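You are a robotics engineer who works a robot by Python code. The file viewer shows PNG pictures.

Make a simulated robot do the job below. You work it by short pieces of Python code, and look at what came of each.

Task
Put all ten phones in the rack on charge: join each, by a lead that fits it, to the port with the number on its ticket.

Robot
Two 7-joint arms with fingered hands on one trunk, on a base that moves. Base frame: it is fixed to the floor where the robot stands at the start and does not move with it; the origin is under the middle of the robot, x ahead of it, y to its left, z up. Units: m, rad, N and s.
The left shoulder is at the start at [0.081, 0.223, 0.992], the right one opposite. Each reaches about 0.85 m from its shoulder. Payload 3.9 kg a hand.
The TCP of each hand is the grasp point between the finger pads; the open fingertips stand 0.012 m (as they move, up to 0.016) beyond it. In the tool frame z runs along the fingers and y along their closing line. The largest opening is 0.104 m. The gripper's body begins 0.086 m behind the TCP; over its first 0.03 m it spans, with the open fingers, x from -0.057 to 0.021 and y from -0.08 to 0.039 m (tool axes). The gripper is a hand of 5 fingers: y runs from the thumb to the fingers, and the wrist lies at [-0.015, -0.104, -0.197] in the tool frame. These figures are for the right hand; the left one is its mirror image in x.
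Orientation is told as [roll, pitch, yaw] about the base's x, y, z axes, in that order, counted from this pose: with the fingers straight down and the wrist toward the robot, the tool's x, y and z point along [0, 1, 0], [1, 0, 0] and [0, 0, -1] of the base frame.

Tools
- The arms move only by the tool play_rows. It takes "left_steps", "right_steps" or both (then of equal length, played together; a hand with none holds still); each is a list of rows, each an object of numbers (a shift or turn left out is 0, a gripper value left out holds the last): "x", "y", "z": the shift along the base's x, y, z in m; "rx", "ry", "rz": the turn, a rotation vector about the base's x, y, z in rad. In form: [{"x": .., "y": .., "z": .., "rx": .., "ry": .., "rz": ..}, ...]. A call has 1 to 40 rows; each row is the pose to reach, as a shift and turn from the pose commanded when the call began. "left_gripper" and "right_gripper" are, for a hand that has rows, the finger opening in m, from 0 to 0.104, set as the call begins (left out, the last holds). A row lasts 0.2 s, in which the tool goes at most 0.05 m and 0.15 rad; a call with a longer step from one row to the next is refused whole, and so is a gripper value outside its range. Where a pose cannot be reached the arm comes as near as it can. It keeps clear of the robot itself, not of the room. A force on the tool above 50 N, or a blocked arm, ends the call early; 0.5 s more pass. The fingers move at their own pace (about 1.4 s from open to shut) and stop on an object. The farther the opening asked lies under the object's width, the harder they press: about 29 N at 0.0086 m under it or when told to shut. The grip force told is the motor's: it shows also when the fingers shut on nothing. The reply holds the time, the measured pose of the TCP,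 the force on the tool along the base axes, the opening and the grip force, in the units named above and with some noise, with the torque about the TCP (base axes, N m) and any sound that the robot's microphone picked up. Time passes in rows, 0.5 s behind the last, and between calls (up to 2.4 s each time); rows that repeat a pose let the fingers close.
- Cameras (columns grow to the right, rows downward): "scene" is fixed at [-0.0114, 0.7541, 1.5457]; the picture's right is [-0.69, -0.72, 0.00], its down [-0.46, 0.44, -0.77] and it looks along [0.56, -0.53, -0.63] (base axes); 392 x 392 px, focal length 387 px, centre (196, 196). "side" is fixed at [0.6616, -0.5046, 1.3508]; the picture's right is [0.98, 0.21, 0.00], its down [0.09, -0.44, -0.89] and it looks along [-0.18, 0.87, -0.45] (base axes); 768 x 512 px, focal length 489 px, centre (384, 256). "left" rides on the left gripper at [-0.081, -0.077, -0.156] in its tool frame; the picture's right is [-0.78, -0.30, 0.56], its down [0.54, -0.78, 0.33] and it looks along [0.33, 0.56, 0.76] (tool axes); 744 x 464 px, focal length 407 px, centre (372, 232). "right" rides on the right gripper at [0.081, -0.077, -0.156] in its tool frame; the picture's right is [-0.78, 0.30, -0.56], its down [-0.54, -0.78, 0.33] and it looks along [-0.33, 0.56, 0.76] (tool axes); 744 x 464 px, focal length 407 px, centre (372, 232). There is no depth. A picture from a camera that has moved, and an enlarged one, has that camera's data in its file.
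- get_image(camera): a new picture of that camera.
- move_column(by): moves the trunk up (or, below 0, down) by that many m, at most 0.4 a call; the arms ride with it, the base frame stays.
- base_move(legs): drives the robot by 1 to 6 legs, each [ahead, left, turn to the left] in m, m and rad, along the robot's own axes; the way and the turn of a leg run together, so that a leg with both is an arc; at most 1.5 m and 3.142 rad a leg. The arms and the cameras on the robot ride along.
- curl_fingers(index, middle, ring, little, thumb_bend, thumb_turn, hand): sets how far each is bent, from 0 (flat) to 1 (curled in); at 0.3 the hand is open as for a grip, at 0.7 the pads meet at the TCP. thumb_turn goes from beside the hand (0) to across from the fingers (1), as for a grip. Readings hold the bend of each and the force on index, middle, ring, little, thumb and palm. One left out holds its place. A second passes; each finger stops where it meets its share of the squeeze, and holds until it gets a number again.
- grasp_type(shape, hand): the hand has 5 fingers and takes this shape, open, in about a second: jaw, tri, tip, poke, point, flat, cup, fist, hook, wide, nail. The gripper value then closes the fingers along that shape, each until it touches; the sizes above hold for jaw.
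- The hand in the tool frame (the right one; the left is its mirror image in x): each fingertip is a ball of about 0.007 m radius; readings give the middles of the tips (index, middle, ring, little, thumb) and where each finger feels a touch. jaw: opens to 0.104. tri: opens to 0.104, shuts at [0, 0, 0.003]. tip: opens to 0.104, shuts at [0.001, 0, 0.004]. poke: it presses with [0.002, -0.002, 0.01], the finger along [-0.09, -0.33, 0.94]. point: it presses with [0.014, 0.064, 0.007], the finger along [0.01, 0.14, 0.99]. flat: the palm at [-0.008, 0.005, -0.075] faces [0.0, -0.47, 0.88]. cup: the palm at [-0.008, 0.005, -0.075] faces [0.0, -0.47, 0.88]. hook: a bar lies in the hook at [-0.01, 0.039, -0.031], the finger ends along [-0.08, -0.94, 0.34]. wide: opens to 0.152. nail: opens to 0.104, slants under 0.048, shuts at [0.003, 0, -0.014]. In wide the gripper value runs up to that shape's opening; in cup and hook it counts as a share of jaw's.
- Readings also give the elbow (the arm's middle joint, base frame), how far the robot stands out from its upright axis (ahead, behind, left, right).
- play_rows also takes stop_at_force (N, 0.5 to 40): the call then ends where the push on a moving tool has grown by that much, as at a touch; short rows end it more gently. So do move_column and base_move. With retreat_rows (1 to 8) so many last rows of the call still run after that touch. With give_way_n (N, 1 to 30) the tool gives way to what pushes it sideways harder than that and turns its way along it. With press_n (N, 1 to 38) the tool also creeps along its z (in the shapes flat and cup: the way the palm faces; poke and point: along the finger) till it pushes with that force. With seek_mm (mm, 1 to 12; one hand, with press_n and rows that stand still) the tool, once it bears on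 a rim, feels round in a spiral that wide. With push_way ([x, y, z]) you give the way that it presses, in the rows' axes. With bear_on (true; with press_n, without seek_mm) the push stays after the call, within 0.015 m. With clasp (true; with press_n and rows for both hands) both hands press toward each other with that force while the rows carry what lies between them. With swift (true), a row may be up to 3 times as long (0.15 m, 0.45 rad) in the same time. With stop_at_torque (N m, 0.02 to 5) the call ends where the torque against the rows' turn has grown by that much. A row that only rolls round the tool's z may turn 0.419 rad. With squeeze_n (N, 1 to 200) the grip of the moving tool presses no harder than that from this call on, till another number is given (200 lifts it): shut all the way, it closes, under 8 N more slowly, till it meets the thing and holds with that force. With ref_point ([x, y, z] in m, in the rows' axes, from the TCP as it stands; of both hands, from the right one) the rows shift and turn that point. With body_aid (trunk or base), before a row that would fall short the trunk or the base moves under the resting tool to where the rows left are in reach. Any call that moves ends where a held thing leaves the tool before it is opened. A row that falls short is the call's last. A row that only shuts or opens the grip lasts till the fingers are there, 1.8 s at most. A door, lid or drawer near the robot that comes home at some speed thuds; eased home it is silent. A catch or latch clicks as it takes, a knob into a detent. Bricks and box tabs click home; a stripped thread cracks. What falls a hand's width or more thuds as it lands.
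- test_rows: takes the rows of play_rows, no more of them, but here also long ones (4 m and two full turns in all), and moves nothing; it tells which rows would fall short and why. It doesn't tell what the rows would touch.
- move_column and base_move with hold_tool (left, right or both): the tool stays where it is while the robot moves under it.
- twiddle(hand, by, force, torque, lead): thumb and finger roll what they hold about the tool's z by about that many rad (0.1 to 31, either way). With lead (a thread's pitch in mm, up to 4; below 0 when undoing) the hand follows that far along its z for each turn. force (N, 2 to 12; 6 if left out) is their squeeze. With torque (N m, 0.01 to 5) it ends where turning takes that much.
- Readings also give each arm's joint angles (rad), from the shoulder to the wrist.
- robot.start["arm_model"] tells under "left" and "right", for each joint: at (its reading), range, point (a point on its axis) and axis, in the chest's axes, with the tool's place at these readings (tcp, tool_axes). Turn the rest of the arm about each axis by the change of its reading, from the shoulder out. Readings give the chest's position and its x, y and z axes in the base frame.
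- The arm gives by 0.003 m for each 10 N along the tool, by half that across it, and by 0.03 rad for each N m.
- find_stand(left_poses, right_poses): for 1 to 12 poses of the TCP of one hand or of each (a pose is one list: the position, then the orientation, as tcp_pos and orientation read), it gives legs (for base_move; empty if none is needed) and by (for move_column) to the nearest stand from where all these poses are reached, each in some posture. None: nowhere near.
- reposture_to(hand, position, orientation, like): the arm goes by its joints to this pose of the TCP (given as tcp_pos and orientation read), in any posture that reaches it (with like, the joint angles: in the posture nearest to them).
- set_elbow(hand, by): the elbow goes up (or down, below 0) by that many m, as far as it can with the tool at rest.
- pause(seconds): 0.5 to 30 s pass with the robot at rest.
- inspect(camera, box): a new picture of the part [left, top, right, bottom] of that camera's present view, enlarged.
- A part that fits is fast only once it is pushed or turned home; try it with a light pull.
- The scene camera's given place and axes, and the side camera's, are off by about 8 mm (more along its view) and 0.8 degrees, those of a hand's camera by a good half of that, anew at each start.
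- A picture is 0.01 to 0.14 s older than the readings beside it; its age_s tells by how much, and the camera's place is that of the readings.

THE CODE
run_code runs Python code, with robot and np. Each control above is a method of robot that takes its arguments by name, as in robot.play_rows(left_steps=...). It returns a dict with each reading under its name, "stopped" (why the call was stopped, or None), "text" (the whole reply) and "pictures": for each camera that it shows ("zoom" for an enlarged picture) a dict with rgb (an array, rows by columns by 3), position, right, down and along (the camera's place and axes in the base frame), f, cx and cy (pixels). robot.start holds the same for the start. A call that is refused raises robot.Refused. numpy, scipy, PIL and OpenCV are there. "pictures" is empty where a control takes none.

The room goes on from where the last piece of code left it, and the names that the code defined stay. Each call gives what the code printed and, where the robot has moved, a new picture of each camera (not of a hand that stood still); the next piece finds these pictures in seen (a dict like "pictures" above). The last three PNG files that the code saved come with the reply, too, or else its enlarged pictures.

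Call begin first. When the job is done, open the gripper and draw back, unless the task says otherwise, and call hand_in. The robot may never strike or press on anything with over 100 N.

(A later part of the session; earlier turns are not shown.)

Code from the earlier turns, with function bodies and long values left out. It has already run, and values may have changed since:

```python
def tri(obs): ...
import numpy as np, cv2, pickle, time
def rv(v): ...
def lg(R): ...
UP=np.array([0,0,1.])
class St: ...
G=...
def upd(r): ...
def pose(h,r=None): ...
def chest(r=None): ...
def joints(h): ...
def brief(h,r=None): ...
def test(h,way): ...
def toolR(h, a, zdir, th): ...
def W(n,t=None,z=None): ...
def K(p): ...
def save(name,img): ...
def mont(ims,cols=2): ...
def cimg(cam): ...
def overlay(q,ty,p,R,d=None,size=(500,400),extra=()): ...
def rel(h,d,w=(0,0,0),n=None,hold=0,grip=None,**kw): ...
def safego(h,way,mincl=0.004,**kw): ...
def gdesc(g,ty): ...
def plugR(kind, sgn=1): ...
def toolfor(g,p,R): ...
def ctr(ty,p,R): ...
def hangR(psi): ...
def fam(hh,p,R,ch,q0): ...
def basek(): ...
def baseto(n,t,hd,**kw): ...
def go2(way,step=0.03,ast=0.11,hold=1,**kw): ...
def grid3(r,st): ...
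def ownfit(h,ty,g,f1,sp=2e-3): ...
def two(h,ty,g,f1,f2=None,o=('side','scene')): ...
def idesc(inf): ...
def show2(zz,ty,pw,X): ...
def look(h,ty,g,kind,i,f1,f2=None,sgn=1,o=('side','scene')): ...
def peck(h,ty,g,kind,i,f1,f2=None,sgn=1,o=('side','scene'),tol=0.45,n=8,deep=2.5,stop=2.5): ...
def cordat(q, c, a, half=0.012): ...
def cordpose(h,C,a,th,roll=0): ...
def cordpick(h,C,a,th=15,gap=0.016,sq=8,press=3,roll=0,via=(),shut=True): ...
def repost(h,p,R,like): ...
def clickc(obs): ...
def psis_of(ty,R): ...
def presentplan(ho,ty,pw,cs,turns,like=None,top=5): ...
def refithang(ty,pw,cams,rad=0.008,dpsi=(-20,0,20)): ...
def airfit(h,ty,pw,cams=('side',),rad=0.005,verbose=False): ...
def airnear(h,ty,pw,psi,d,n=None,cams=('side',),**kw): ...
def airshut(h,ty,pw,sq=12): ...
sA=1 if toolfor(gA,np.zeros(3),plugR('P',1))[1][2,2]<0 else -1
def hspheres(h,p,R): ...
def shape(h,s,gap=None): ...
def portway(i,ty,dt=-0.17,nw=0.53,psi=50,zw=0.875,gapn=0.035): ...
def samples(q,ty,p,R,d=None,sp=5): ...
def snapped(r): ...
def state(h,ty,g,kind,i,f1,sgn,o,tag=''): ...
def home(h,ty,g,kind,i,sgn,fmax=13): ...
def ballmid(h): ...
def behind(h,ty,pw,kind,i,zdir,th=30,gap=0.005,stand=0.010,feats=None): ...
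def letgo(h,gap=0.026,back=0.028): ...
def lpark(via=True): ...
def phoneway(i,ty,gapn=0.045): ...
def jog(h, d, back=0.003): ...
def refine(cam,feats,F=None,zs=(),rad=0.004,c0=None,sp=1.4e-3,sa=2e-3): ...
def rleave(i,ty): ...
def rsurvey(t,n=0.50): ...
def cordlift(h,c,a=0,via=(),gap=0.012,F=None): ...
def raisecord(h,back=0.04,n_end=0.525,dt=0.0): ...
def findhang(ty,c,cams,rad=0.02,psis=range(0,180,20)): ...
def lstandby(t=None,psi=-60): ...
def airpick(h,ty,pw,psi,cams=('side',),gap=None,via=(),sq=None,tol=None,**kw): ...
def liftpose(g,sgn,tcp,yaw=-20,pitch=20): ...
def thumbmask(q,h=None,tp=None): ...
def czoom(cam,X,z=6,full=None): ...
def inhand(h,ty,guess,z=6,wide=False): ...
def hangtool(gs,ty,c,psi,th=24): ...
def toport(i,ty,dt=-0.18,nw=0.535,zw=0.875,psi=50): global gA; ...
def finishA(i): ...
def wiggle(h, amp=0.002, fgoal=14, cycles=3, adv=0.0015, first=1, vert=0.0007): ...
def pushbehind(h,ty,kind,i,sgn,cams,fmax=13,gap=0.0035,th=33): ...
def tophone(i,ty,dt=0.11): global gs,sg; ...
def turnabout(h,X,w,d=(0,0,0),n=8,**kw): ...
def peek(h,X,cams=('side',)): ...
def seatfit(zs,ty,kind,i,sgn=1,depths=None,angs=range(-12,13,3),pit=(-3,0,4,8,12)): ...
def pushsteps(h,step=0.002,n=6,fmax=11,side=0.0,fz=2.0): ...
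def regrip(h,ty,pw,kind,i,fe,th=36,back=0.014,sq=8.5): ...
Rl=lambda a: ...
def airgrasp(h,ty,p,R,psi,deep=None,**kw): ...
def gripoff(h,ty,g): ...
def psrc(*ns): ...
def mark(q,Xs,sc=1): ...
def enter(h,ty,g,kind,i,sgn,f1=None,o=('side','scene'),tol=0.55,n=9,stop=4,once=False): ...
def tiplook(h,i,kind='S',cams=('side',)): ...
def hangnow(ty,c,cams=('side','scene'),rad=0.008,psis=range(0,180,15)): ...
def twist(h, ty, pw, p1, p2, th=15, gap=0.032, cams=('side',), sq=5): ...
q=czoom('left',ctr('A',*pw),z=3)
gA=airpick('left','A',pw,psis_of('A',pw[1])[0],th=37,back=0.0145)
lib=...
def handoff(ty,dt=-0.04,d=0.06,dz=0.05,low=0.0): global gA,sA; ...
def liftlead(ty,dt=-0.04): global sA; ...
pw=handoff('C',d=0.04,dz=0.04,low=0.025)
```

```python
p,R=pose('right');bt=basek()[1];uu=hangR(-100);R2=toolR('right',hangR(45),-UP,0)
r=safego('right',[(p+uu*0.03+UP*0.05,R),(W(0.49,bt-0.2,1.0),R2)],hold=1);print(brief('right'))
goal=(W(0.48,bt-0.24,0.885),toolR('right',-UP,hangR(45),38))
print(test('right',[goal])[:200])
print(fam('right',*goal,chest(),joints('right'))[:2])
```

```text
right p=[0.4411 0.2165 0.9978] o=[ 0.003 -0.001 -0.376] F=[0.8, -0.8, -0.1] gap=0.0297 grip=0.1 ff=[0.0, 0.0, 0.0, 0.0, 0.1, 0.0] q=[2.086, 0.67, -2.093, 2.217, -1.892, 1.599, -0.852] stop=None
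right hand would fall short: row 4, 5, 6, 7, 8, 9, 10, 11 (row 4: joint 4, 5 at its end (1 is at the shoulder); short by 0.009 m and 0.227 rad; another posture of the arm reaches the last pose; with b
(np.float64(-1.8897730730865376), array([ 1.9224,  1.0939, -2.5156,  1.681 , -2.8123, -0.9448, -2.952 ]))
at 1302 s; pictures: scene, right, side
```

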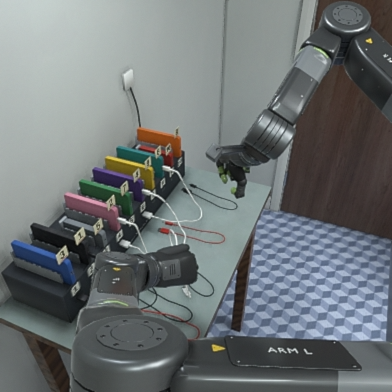

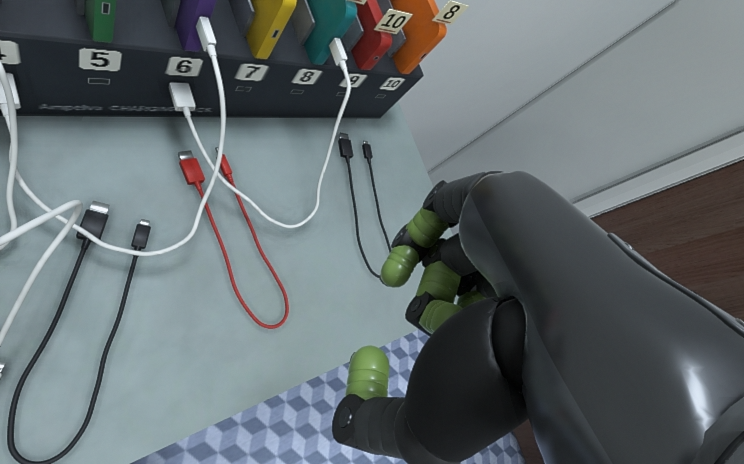

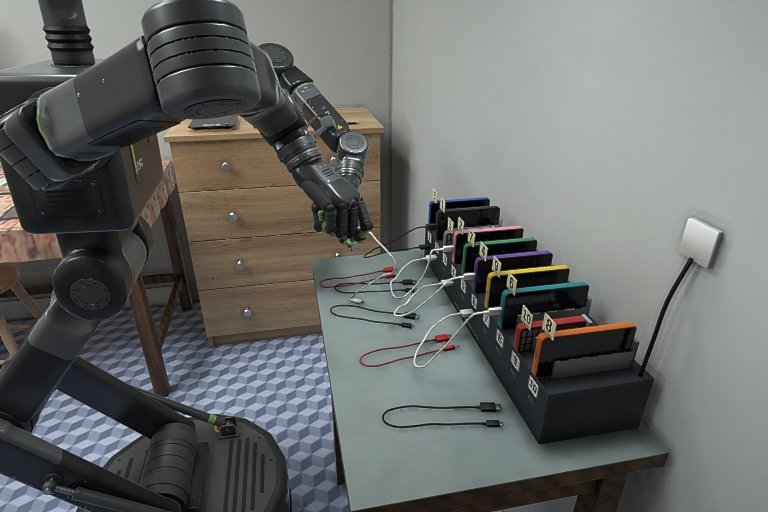

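```python
lib='''
def rstandby(t=None,psi=45,z=0.885):
    bt=basek()[1];t=bt-0.24 if t is None else t;Rg=toolR('right',-UP,hangR(psi),38);Rm=toolR('right',hangR(125),-UP,0);Rm=rv(lg(Rg@Rm.T)*0.15)@Rm
    return safego('right',[(W(0.50,t+0.02,0.97),Rm),(W(0.48,t,z),Rg)],hold=1)
def handoff(ty,dt=-0.04,d=0.06,dz=0.05,low=0.0):
    bt=basek()[1];uu=hangR(-100)
    if low:
        pl,Rl=pose('left');pr,Rr=pose('right');go2([((pl-UP*low,Rl),(pr-UP*low,Rr))],step=0.012)
    p,R=pose('right')
    r=safego('right',[(p+uu*d-UP*dz,R)],step=0.012,hold=1)
    if r is None:return None
    r=rel('right',[0,0,0],n=1,hold=5,grip=0.03)
    r=safego('right',[(p+uu*0.08+UP*0.02,R),(W(0.49,bt-0.18,1.0),R)],hold=0)
    if r is None or rstandby() is None:return None
    shape('right','tip',0.028)
    return liftlead(ty,dt)
'''
open('/workdir/runs/start0/lib34.py','w').write(lib);exec(lib)
r=rstandby();print(brief('right'))
if r is not None:
    shape('right','tip',0.028);pw=liftlead('C')
    if pw is not None:print(psis_of('C',pw[1]))
```

```text
UNREACH right hand would fall short: row 7, 8, 9, 10, 11, 12 (row 7: joint 3, 7 at its end (1 is at the shoulder); short by 0.011 m and 0.209 rad; another posture of the arm reaches the last pose; with body_aid the robot looks for a place from which the rows are in reach)
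right fingertips at the last pose, as now bent (base frame): [[0.419, 0.174, 0.894], [0.437, 0.145, 0.922], [0.441, 0.148, 0.94], [0.44
right p=[0.4411 0.2165 0.9978] o=[ 0.003 -0.001 -0.376] F=[0.8, -0.8, -0.1] gap=0.0297 grip=0.1 ff=[0.0, 0.0, 0.0, 0.0, 0.1, 0.0] q=[2.086, 0.67, -2.093, 2.217, -1.892, 1.599, -0.852] stop=None
at 1302 s; pictures: scene, side
```

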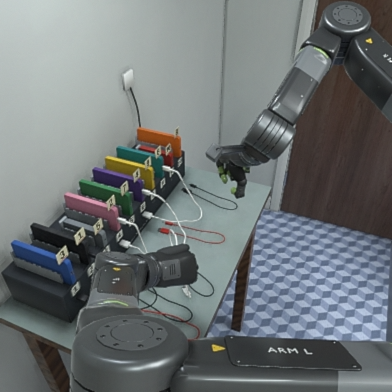

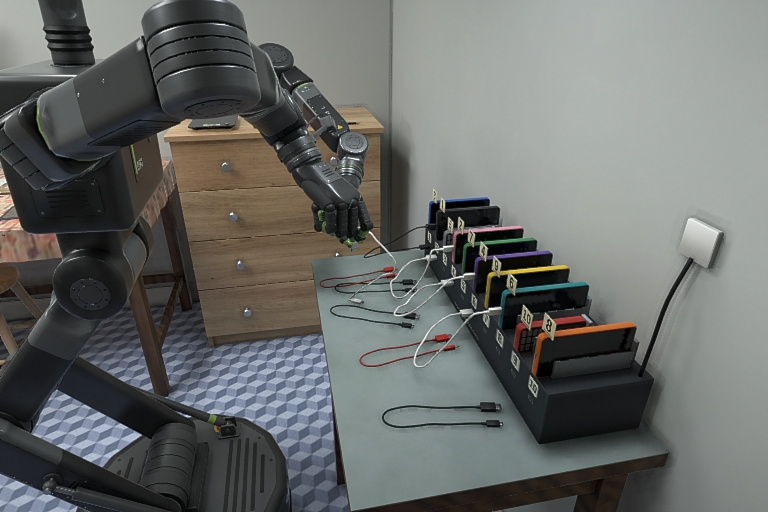

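```python
lib='''
def rstandby(t=None,psi=45,z=0.885):
    bt=basek()[1];t=bt-0.24 if t is None else t;Rg=toolR('right',-UP,hangR(psi),38);Rm=toolR('right',hangR(30),-UP,0)
    return safego('right',[(W(0.49,t+0.02,1.0),Rm),(W(0.48,t,z),Rg)],hold=1)
'''
open('/workdir/runs/start0/lib35.py','w').write(lib);exec(lib)
r=rstandby();print(brief('right'))
if r is not None:
    shape('right','tip',0.028);pw=liftlead('C')
    if pw is not None:print(psis_of('C',pw[1]))
```

```text
UNREACH right hand would fall short: row 11 (row 11: joint 3, 5 at its end (1 is at the shoulder); short by 0.006 m and 2.478 rad; another posture of the arm reaches the last pose; with body_aid the robot looks for a place from which the rows are in reach)
right fingertips at the last pose, as now bent (base frame): [[0.419, 0.174, 0.894], [0.437, 0.145, 0.922], [0.441, 0.148, 0.94], [0.442, 0.149, 0.953]
right p=[0.4411 0.2165 0.9978] o=[ 0.003 -0.001 -0.376] F=[0.8, -0.8, -0.1] gap=0.0297 grip=0.1 ff=[0.0, 0.0, 0.0, 0.0, 0.1, 0.0] q=[2.086, 0.67, -2.093, 2.217, -1.892, 1.599, -0.852] stop=None
at 1302 s; pictures: scene, side
```

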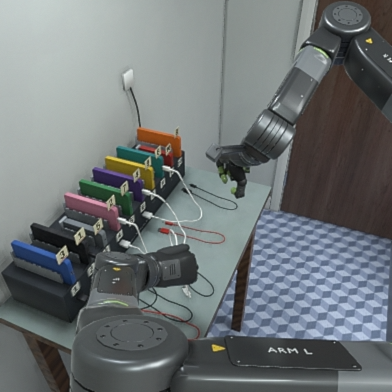

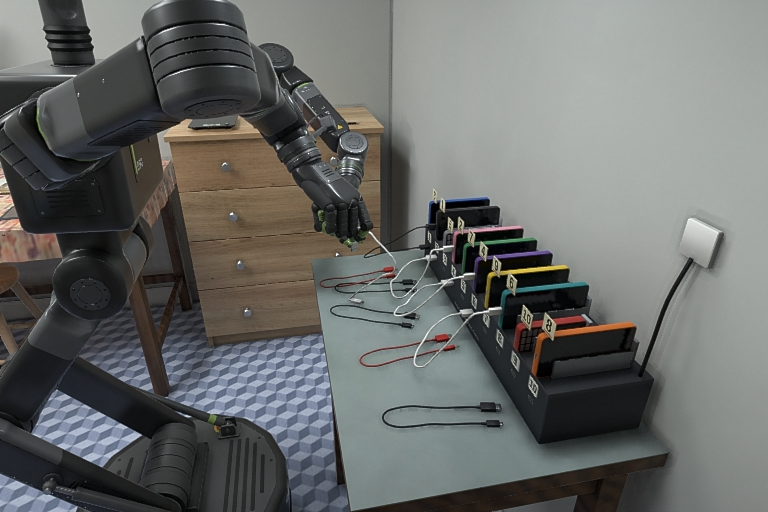

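```python
lib='''
def rstandby(t=None,psi=45,z=0.885):
    bt=basek()[1];t=bt-0.24 if t is None else t;Rg=toolR('right',-UP,hangR(psi),38);Rm=toolR('right',hangR(30),-UP,0);Rm=rv(lg(Rg@Rm.T)*0.25)@Rm
    r=safego('right',[(W(0.49,t+0.02,0.98),Rm)],hold=0)
    return r and safego('right',[(W(0.48,t,z),Rg)],hold=1)
'''
open('/workdir/runs/start0/lib35.py','w').write(lib);exec(lib)
r=rstandby();print(brief('right'))
if r is not None:
    shape('right','tip',0.028);pw=liftlead('C')
    if pw is not None:print(psis_of('C',pw[1]))
```

```text
right p=[0.4471 0.1793 0.8848] o=[-0.903 -0.002  2.761] F=[-0.4, 0.8, 0.1] gap=0.0297 grip=0.1 ff=[0.0, 0.1, 0.1, 0.0, 0.0, 0.1] q=[1.473, 1.267, -1.951, 1.754, -0.438, 0.888, 0.213] stop=None
left p=[0.4591 0.3994 1.2152] o=[-0.999  0.013  1.657] F=[-0.15, -0.13, 0.0] gap=0.0079 grip=12.0 ff=[11.5, 0.0, 0.1, 0.1, 11.5, 0.0] q=[2.4, -0.009, -1.939, 1.759, -1.824, 1.627, 0.122] stop=None
centre [0.5757 0.2345 0.8753] axis [-0.02 -0.04 -1.  ] psi 117 inl 0.76 score 8.0 [[-0.1, 0.0], [-0.1, -0.0]] from guess [ 0.019  0.005 -0.015]
[np.float64(-63.01516079578863), np.float64(116.98483920421137)]
at 1325 s; pictures: scene, right, left, side, a.png
```

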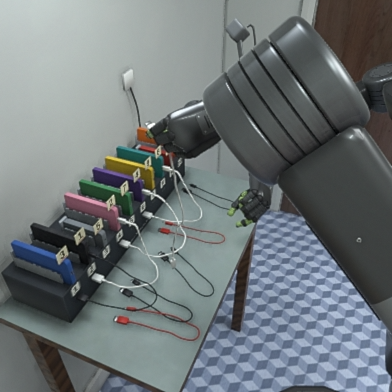

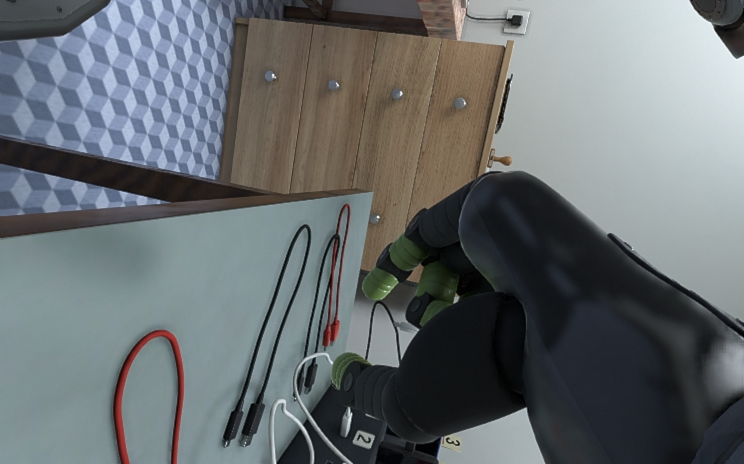

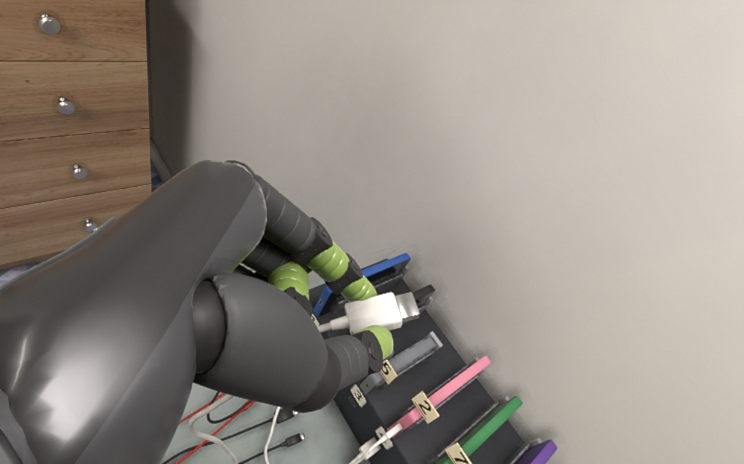

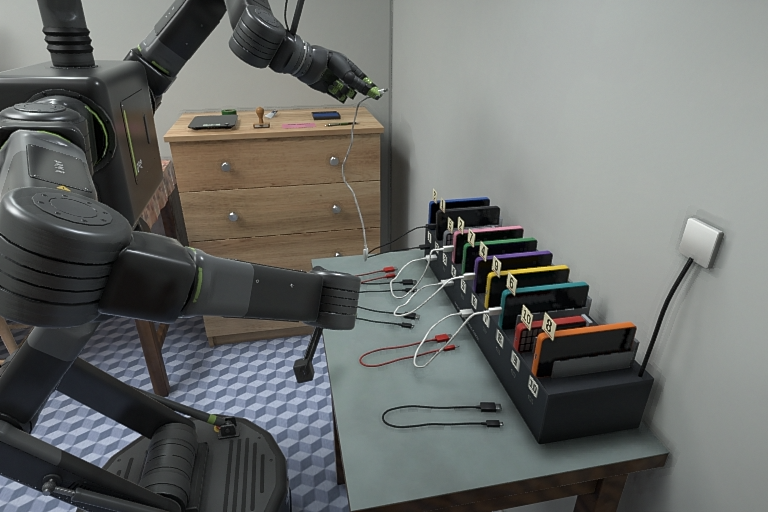

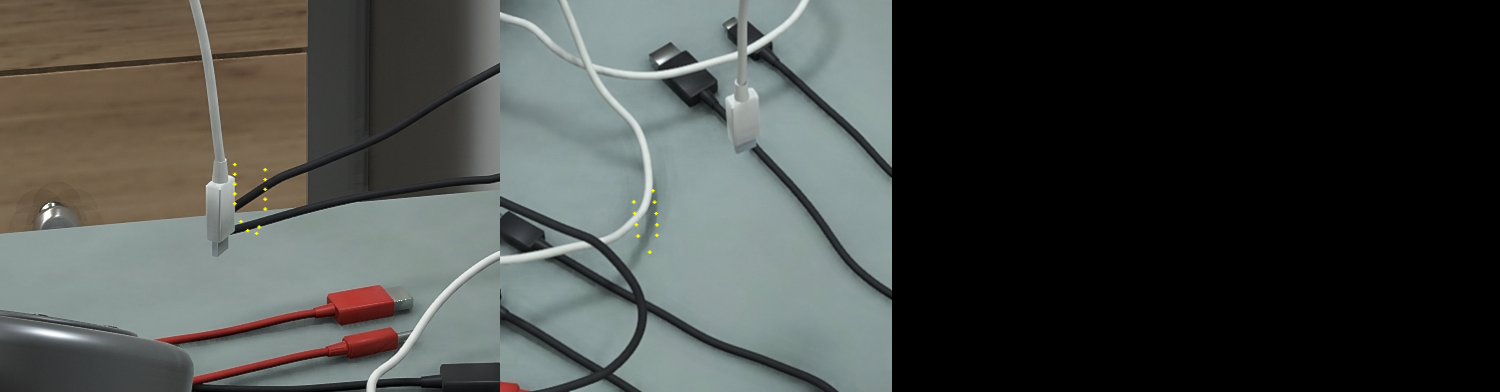

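```python
def tri2(a,b,cams=('side','scene')):
    X=tri([(cimg(cams[0]),*a),(cimg(cams[1]),*b)]);print('tri',np.round(K(X[0]),4),X[1:] );return X[0]
c=tri2((365,254),(173,259))
G.im=[];pw=hangnow('C',c,rad=0.005);save('a.png',mont(G.im,4))
```

```text
tri [0.5579 0.1833 0.8937] ([array([ 1.6, -0.7]), array([1.4, 0.8])],)
centre [0.5574 0.1903 0.8935] axis [-0.01 -0.02 -1.  ] psi 54 inl 0.90 [[-0.2, 0.1], [-0.2, -0.1]] 54.0
at 1325 s; pictures: a.png
```

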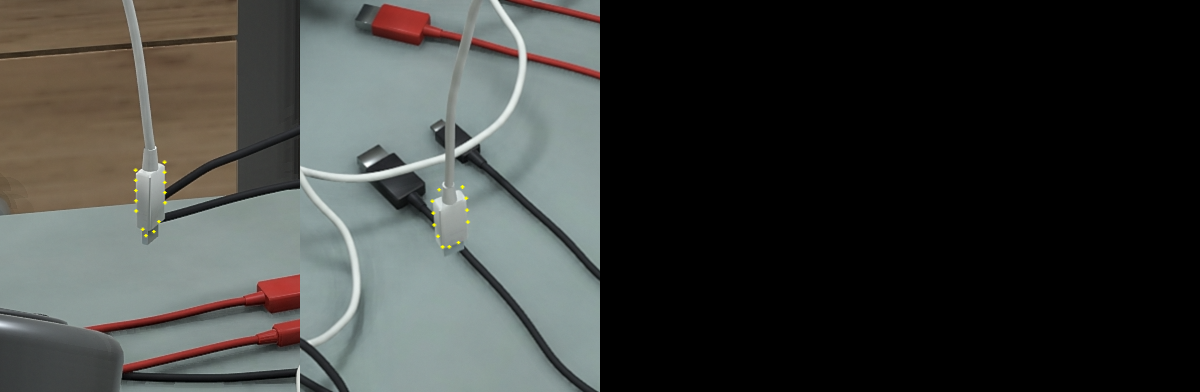

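```python
G.im=[];pw=hangnow('C',ctr('C',*pw)-UP*0.004,rad=0.002,psis=range(40,100,8));im0=G.im
psi=psis_of('C',pw[1])[0]
if 20<psi<80:
    gs=airpick('right','C',pw,psi,cams=('scene',),th=41,back=0.012,tol=1.0)
    print(gripoff('right','C',gs) if gs is not None else None)
save('b.png',mont(im0,4))
```

```text
centre [0.5573 0.1905 0.8897] axis [-0.02  0.   -1.  ] psi 54 inl 0.92 [[0.1, -0.0], [0.1, 0.0]] 54.0
  centre [0.5602 0.19   0.8911] axis [-0. -0. -1.] psi 54 inl 0.92 md 0.0 D [-0.4  0.5 -0.8] to go [39.2 -4.9  1.2] turn 1.0
  centre [0.5613 0.1905 0.8887] axis [-0.  0. -1.] psi 53 inl 0.90 md -1.2 D [-1.  -0.8  0.5] to go [11.6  1.7 -1.7] turn 1.0
  centre [0.5596 0.1901 0.8894] axis [-0. -0. -1.] psi 53 inl 0.94 md 0.0 D [ 0.5 -0.1  0.3] to go [1.4 0.5 0.3] turn 0.5
  centre [0.5597 0.1913 0.8885] axis [-0.   -0.01 -1.  ] psi 53 inl 0.94 md -0.9 D [ 0.4 -0.9  1.2] to go [0.2 0.4 0.1] turn 0.8
gap 0.0002 [5.6, 5.5] [[0.0004, 0.0047, 0.0041], None, None, None, [0.0, -0.0015, 0.0031]]
gap 0.0002 [9.2, 0.0, 0.0, 0.0, 9.2, 0.0] [[0.0008, 0.0094, 0.0047], [-0.0003, -0.0071, 0.0033]] [[0.0005, 0.0049, 0.0039], None, None, None, [-0.0001, -0.0006, 0.0035]]
c(tool) [1.1 2.3 3. ] axis [ 0.725 -0.087  0.683] y [-0.679  0.068  0.731] inl 0.93
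pinch 11.4 mm behind the front, plug -1.0 mm outward, theta 43, yaw -5
at 1335 s; pictures: scene, right, side, a.png, b.png
```

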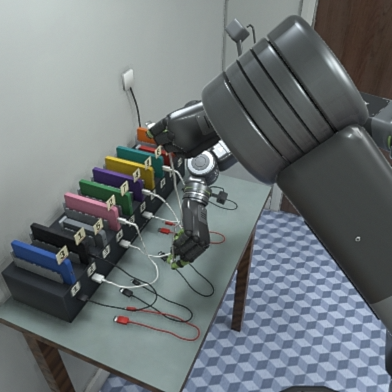

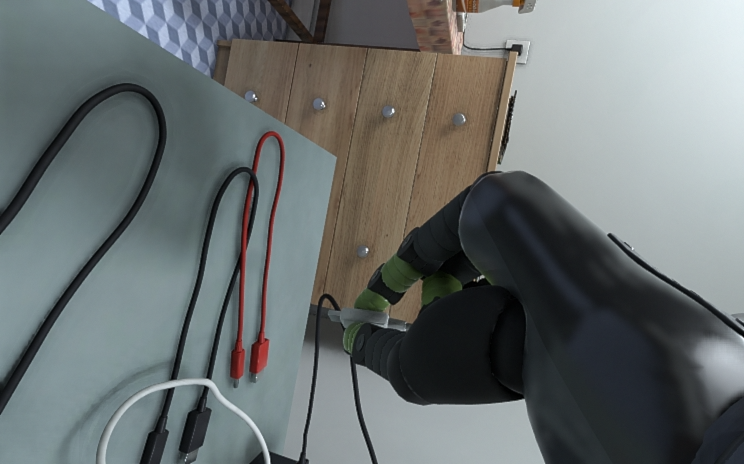

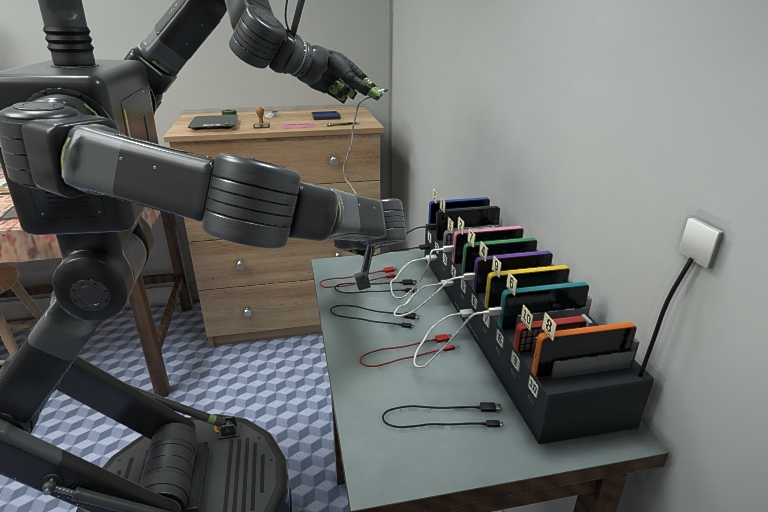

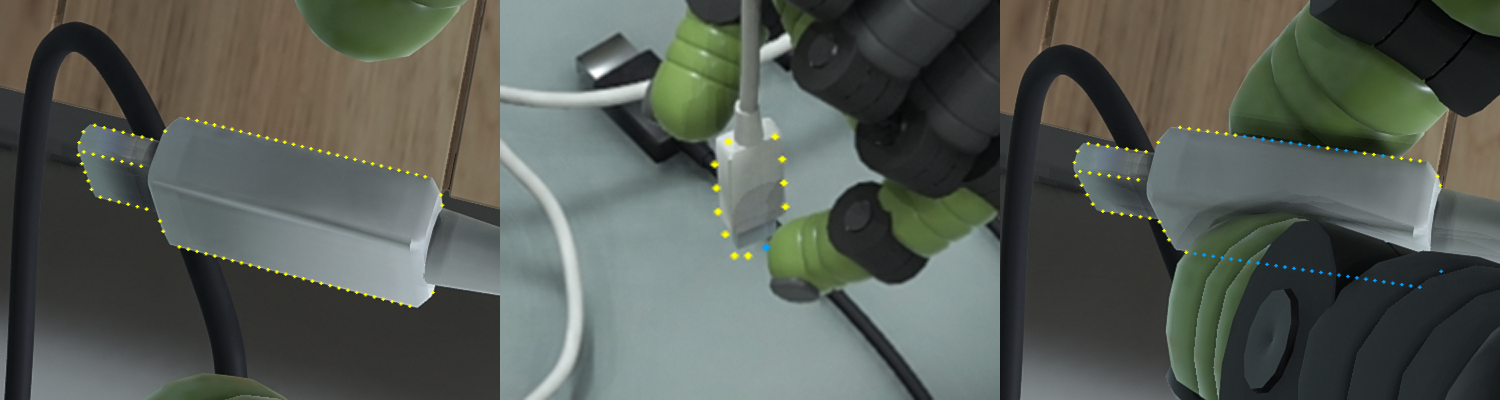

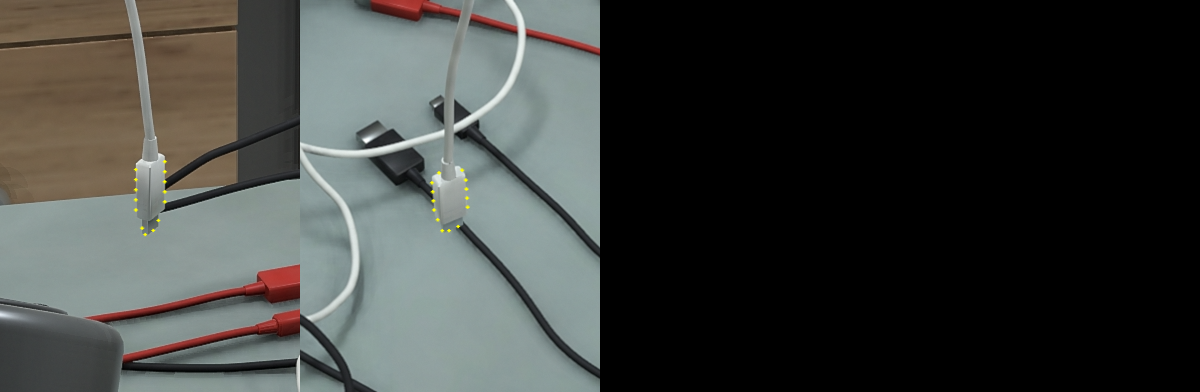

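```python
pl,Rl=pose('left');pr,Rr=pose('right')
r=go2([((pl+W(-0.01,0.02,-0.05),Rl),(pr+W(-0.025,0,0),Rr))],step=0.02)
baseto(0.075,0.07,0)
ok=toport(3,'C');print(ok,gdesc(gA,'A'))
```

```text
base [0.073 0.069 0.432] None []
{'eL': 0.0, 'mL': 0.349, 'cL': 0.005, 'eR': 0.0, 'mR': 0.79, 'cR': 0.069, 'pair': 0.039, 'cab': 0.26, 'cab_end': 0.26, 'pair_end': 0.064} [ 1.44  0.05 -2.07  0.97 -2.27  1.44 -0.1 ] [ 0.76  0.78 -1.05  1.63 -0.93  0.85  0.43]
left p=[0.5432 0.4457 0.8308] o=[-0.654  0.003  2.008] F=[0.0, -0.8, -0.6] gap=0.0091 grip=12.3 ff=[12.2, 0.1, 0.0, 0.1, 12.1, 0.0] q=[1.484, 0.096, -2.129, 1.216, -2.238, 1.52, 0.063] stop=None
right p=[0.4882 0.2226 0.8767] o=[-1.156  0.001  2.848] F=[0.6, 0.5, 0.2] gap=0.0002 grip=9.1 ff=[9.2, 0.1, 0.0, 0.0, 9.2, 0.1] q=[1.206, 0.85, -1.71, 1.628, -0.319, 0.648, 0.009] stop=None
True c(tool) [-2.  -1.2  3.6] axis [-0.805 -0.064  0.59 ] y [ 0.055 -0.998 -0.034]
at 1344 s; pictures: scene, right, left, side, 3130_zoom.png
```

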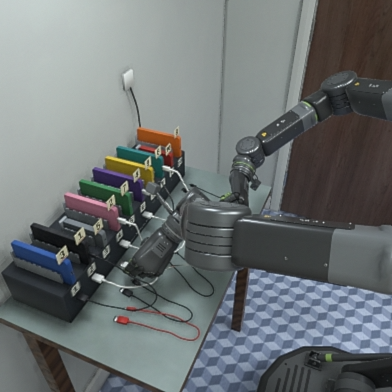

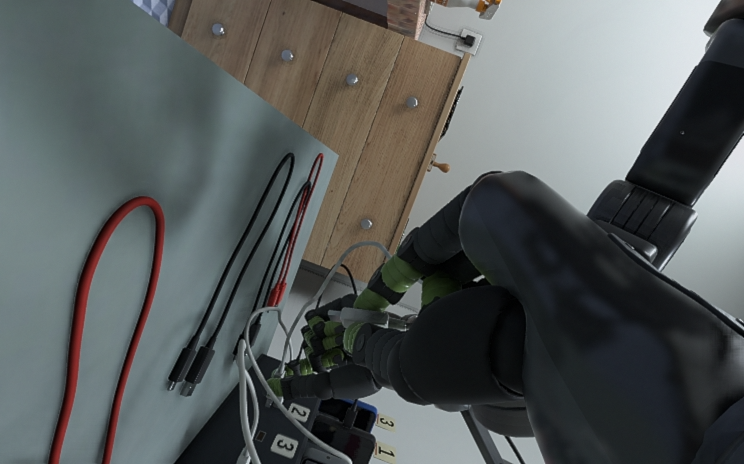

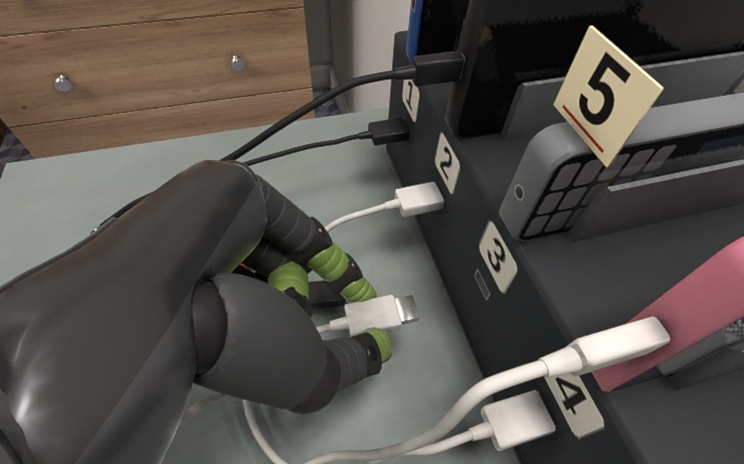

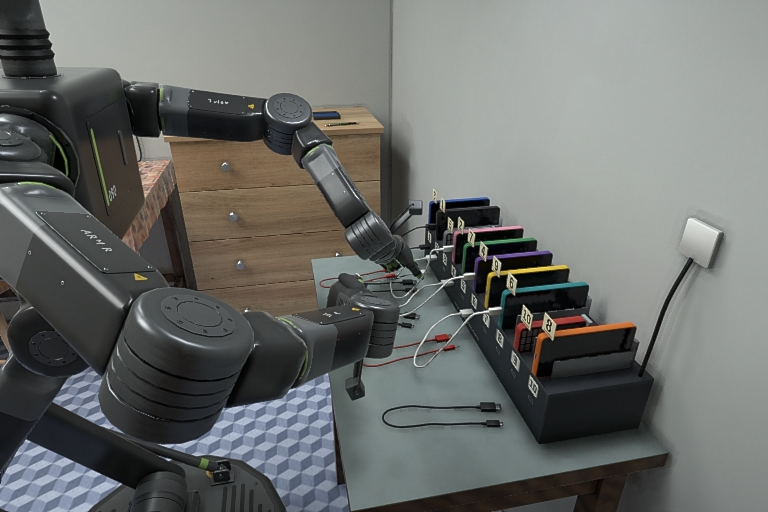

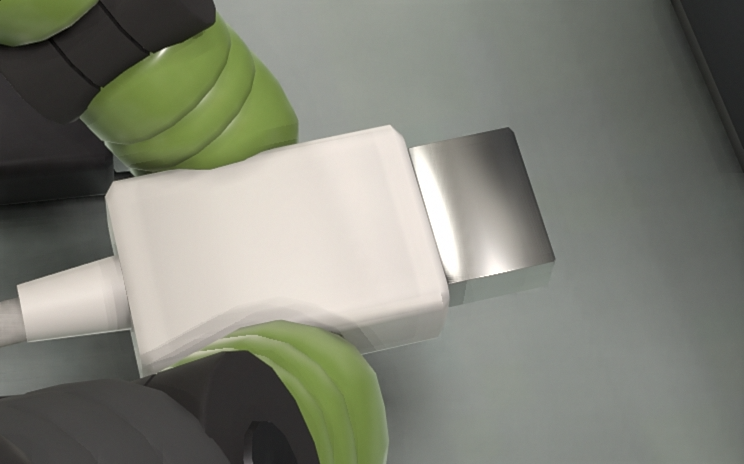

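```python
gA,ok=enter('left','A',gA,'P',3,sA,f1=[('P',3),('S',3)],o=('side',));print(ok)
```

```text
0 [-60.4   0.2  -0.4] tip [-34.6  -1.9  -3.5] rpy [-1.1 -1.4 -1.7] F [-0.2 -0.4 -0.2] ff 11.2 inl 0.82 ref 1 sl 0.2 lat 0.0 sc [5.4]
1 [-31.7   2.2   7.2] tip [-6.7 -0.   2.2] rpy [-0.5 -0.2 -0. ] F [-0.1  0.   0.1] ff 11.2 inl 0.75 ref 1 sl 0.3 lat 0.0 sc [6.3]
2 [-28.4   0.4   3.7] tip [-3.2  0.6  1.1] rpy [-2.6 -0.8  3.7] F [-0.1 -0.1 -0.2] ff 11.2 inl 0.77 ref 1 sl 0.6 lat 0.0 sc [6.5]
3 [-28.7   1.5   2.9] tip [-4.6 -2.  -1. ] rpy [ 1.8  1.1 -4.8] F [-0.1 -0.1  0.1] ff 12.0 inl 0.75 ref 1 sl -0.1 lat 0.0 sc [6.]
4 [-29.    3.    3.8] tip [-3.7  1.4  0.3] rpy [-0.6 -0.2  1.5] F [-0.1 -0.1 -0.1] ff 11.9 inl 0.75 ref 1 sl -0.2 lat 0.0 sc [6.2]
5 [-26.9  -0.4   2.8] tip [-2.1 -0.8 -0.1] rpy [-0.5 -0.2  1.4] F [ 0.1  0.3 -0.1] ff 12.0 inl 0.78 ref 1 sl 0.3 lat 0.0 sc [6.7]
6 [-27.6   1.2   3.9] tip [-2.7 -0.1  1.4] rpy [ 2.2 -0.1  2.3] F [-0.2  0.   0. ] ff 12.0 inl 0.78 ref 1 sl -0.5 lat 0.0 sc [6.6]
7 [-29.4   2.    3.1] tip [-2.8  0.5 -0.7] rpy [ 2.3 -0.1  2.2] F [-0.   0.4 -0.3] ff 12.0 inl 0.78 ref 1 sl -0.4 lat 0.0 sc [6.7]
8 [-27.6   0.8   3.3] tip [-1.6 -0.7 -0. ] rpy [ 1.7 -0.4  1.1] F [-0.1  0.  -0.2] ff 11.5 inl 0.81 ref 1 sl -0.3 lat 0.0 sc [6.7]
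False
at 1363 s; pictures: scene, left, side, a.png
```

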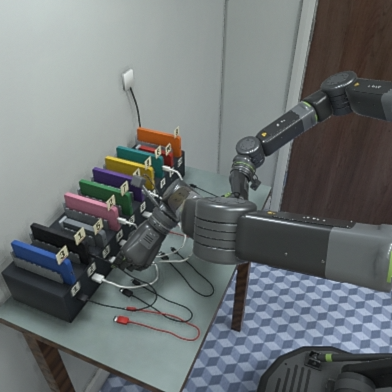

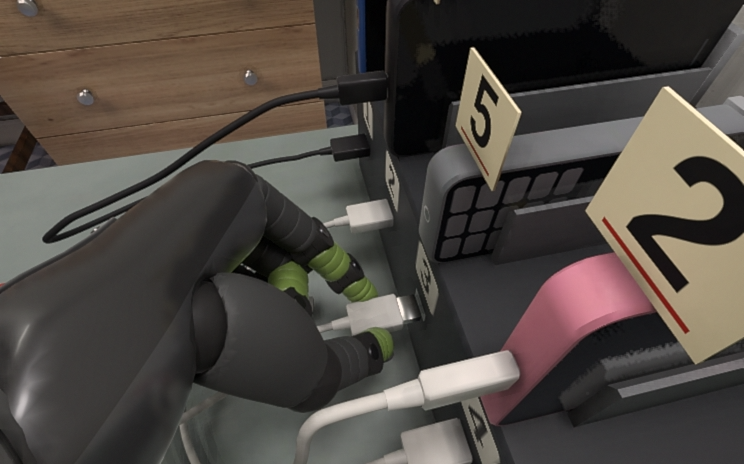

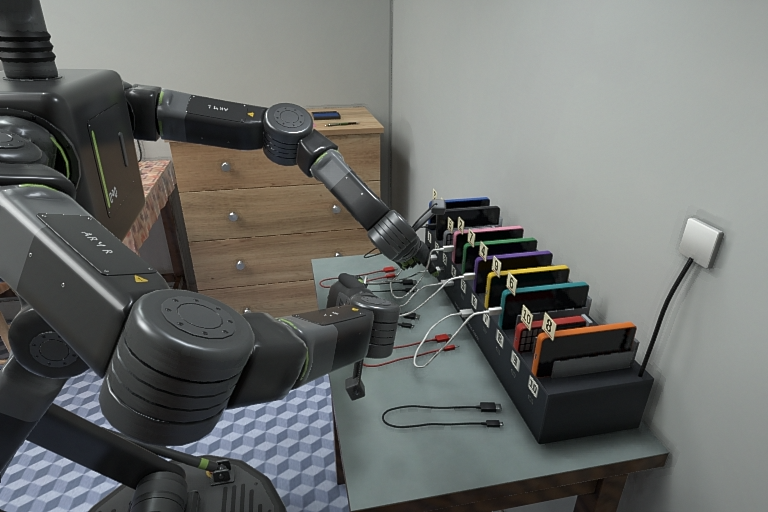

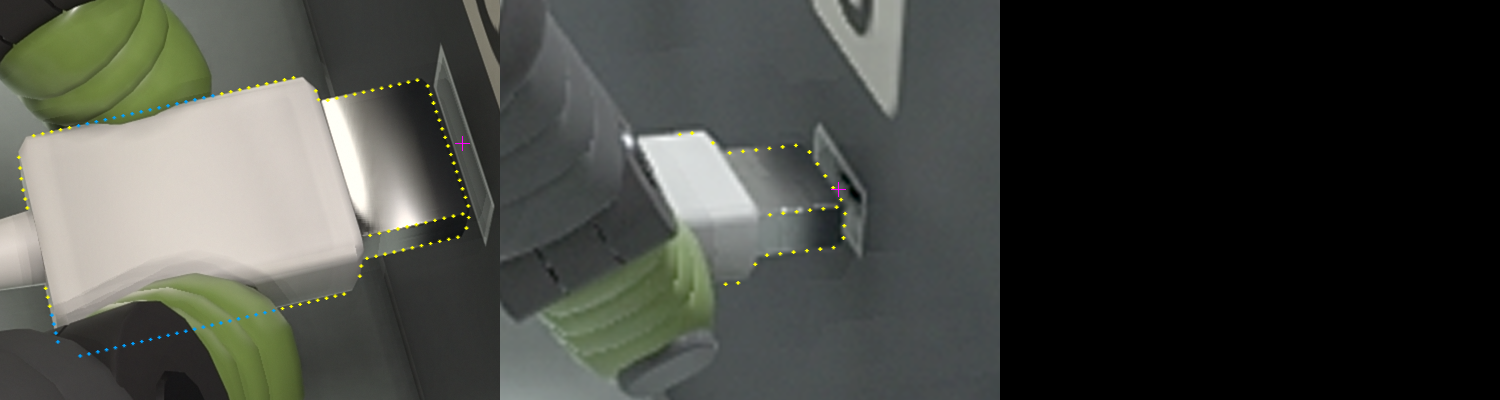

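```python
gA,ok=enter('left','A',gA,'P',3,sA,f1=[('P',3),('S',3)],o=('side',),tol=0.85,n=5);print(ok)
```

```text
0 [-27.2   0.6   3. ] tip [-1.4 -0.7  0. ] rpy [ 1.5 -0.9  1.1] F [-0.1  0.4  0.1] ff 11.6 inl 0.68 ref 1 sl 1.5 lat 0.1 sc [6.5]
1 [-23.9   0.4   2.8] tip [ 1.3  0.7 -0. ] rpy [ 0.7 -2.2  3.2] F [-2.4 -0.4  0.2] ff 12.1 inl 0.71 ref 1 sl -0.5 lat 0.0 sc [6.4]
True
at 1367 s; pictures: scene, left, side, a.png
```

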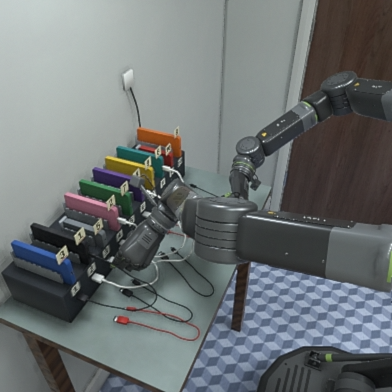

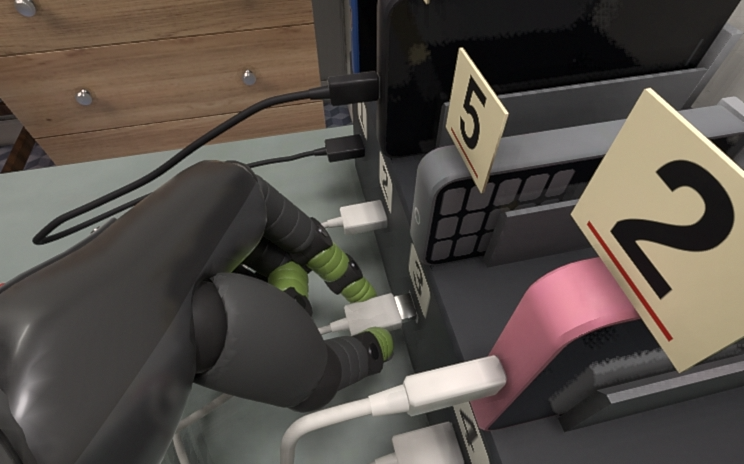

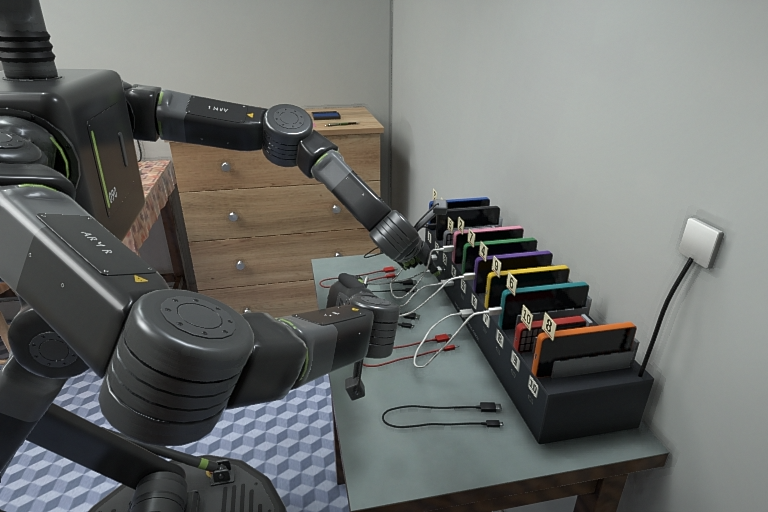

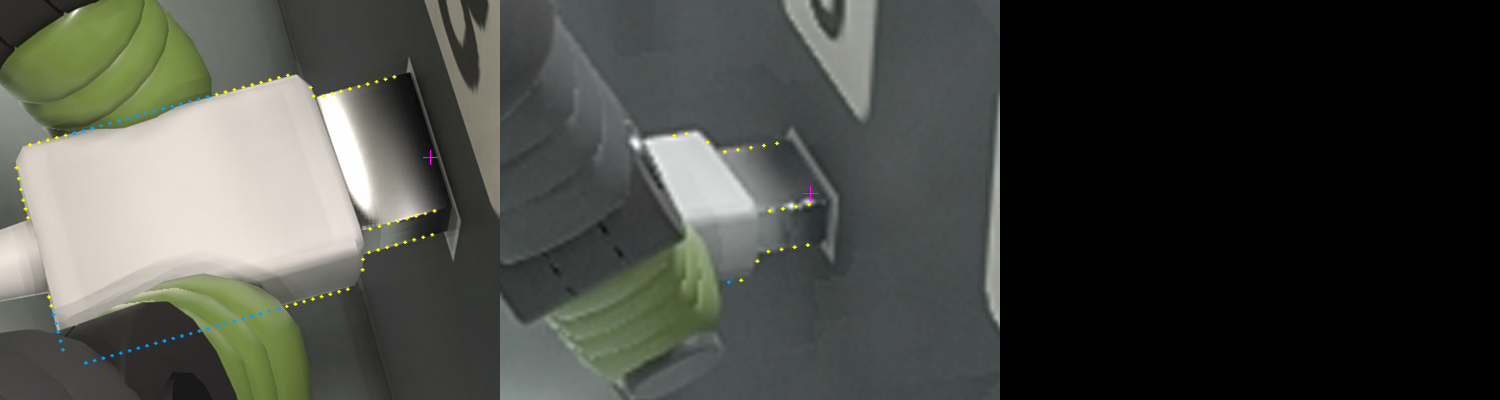

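```python
ok=finishA(3);print(brief('right'))
```

```text
! ["stopped in row 19 (left hand): the force on the tool changed by as much as was asked; the commanded pose now lies on the row's line, as far along as the tool got"]
left p=[0.5805 0.4632 0.8336] o=[-0.627 -0.034  2.059] F=[-5.5, -3.0, -0.8] gap=0.0094 grip=11.7 ff=[11.8, 0.0, 0.0, 0.0, 12.6, 0.0] q=[1.436, -0.012, -2.087, 0.897, -2.204, 1.489, -0.129] stop=stopped in row 19 (left hand): the force on the tool changed by as much as was asked; the commanded pose now lies on the row's line, as far along as the tool got [[-0.0009, 0.0103, 0.0039], [-0.0014, -0.0133, 0.0032]]
seated? tip n,t,z [ 5.2 -0.1  0. ]  roll,pitchdown,yaw [-1.6 -1.3 -2.5] of 9 inl 0.68 score 14.9
off [-2.1  0.5  0.3]
gap 0.0 [0.8, 0.7] [[-0.0014, 0.0081, 0.0044], [0.002, -0.0074, 0.003]]
  ! ["stopped in row 9 (left hand): the force on the tool changed by as much as was asked; the commanded pose now lies on the row's line, as far along as the tool got"]
balls at [-33.8   0.5  -0.9] True [[-0.0031, 0.0053, 0.0065], None, None, None, [-0.0016, -0.0029, 0.0053]]
   push [-8.9  0.9  0.1] [6.2, 2.8]
   push [-13.2   2.    1. ] [10.6, 3.8]
  ! ['heard: snap']
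   wig 0 [-13.2   2.1   1.4] [11.0, 2.9]
snap True
seated? tip n,t,z [ 8.8 -0.4  0.3]  roll,pitchdown,yaw [-1.4 -1.8 -4. ] of 9 inl 0.71 score 14.9
right p=[0.487  0.2218 0.8776] o=[-1.156  0.001  2.848] F=[-0.2, -0.1, 0.7] gap=0.0007 grip=8.3 ff=[9.0, 0.0, 0.0, 0.1, 9.0, 0.0] q=[1.213, 0.853, -1.712, 1.637, -0.321, 0.644, 0.016] stop=None
at 1396 s; pictures: scene, left, side, a.png
```

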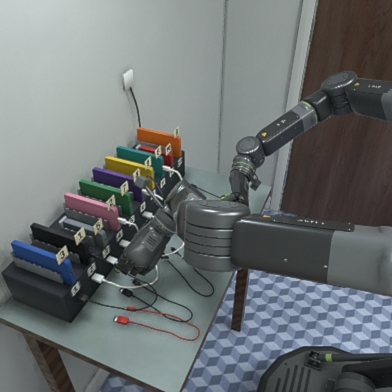

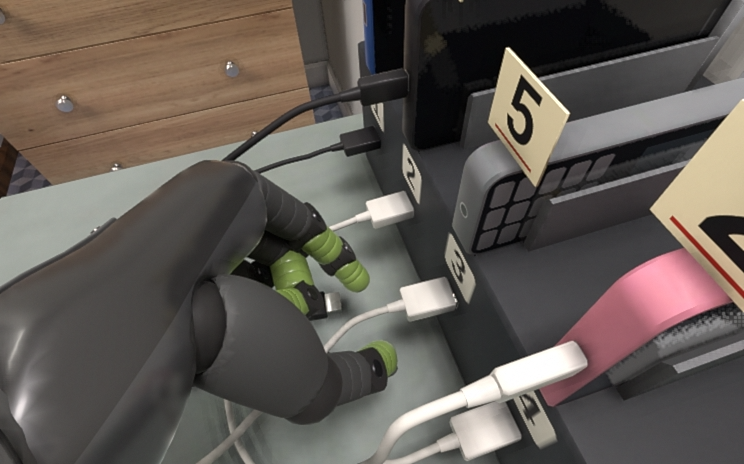

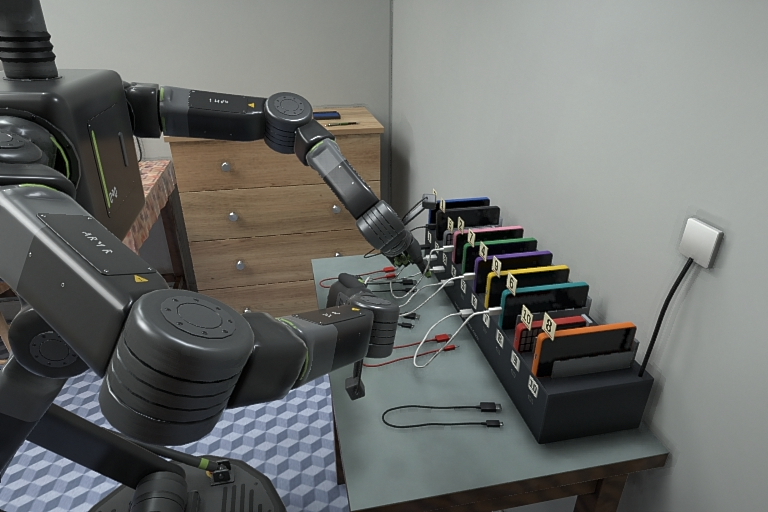

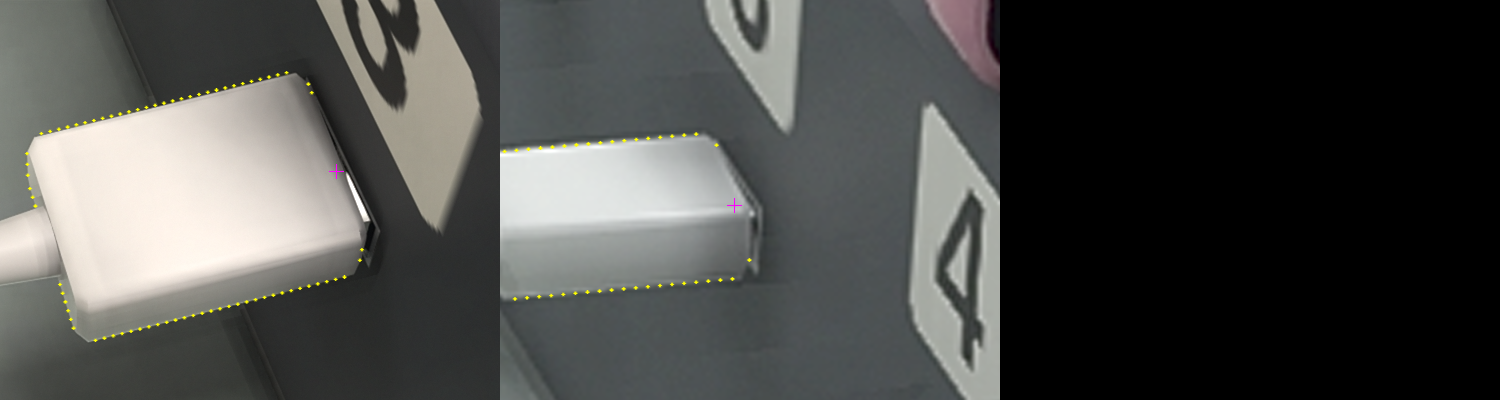

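```python
r=lpark();print(brief('left'))
p,R=pose('right');r=safego('right',[(p+W(-0.005,0.03,0.045),R)],hold=0)
baseto(0.075,0.27,0);print(brief('right'),np.round(K(pose('right')[0]),3))
```

```text
left p=[0.3262 0.5088 1.0599] o=[-0.434 -0.002  1.333] F=[0.8, -0.2, 0.6] gap=0.0254 grip=0.0 ff=[0.0, 0.0, 0.0, 0.1, 0.0, 0.0] q=[2.173, 1.141, -2.053, 2.386, -2.142, 1.487, -0.812] stop=None
base [ 0.079  0.271 -0.026] None []
right p=[0.3961 0.4306 0.9209] o=[-1.154  0.004  2.842] F=[-0.2, 0.6, 0.1] gap=0.0003 grip=8.5 ff=[8.8, 0.1, 0.1, 0.1, 8.8, 0.0] q=[1.306, 0.836, -1.74, 1.73, -0.349, 0.562, 0.134] stop=None [0.534 0.239 0.921]
at 1404 s; pictures: scene, right, left, side
```

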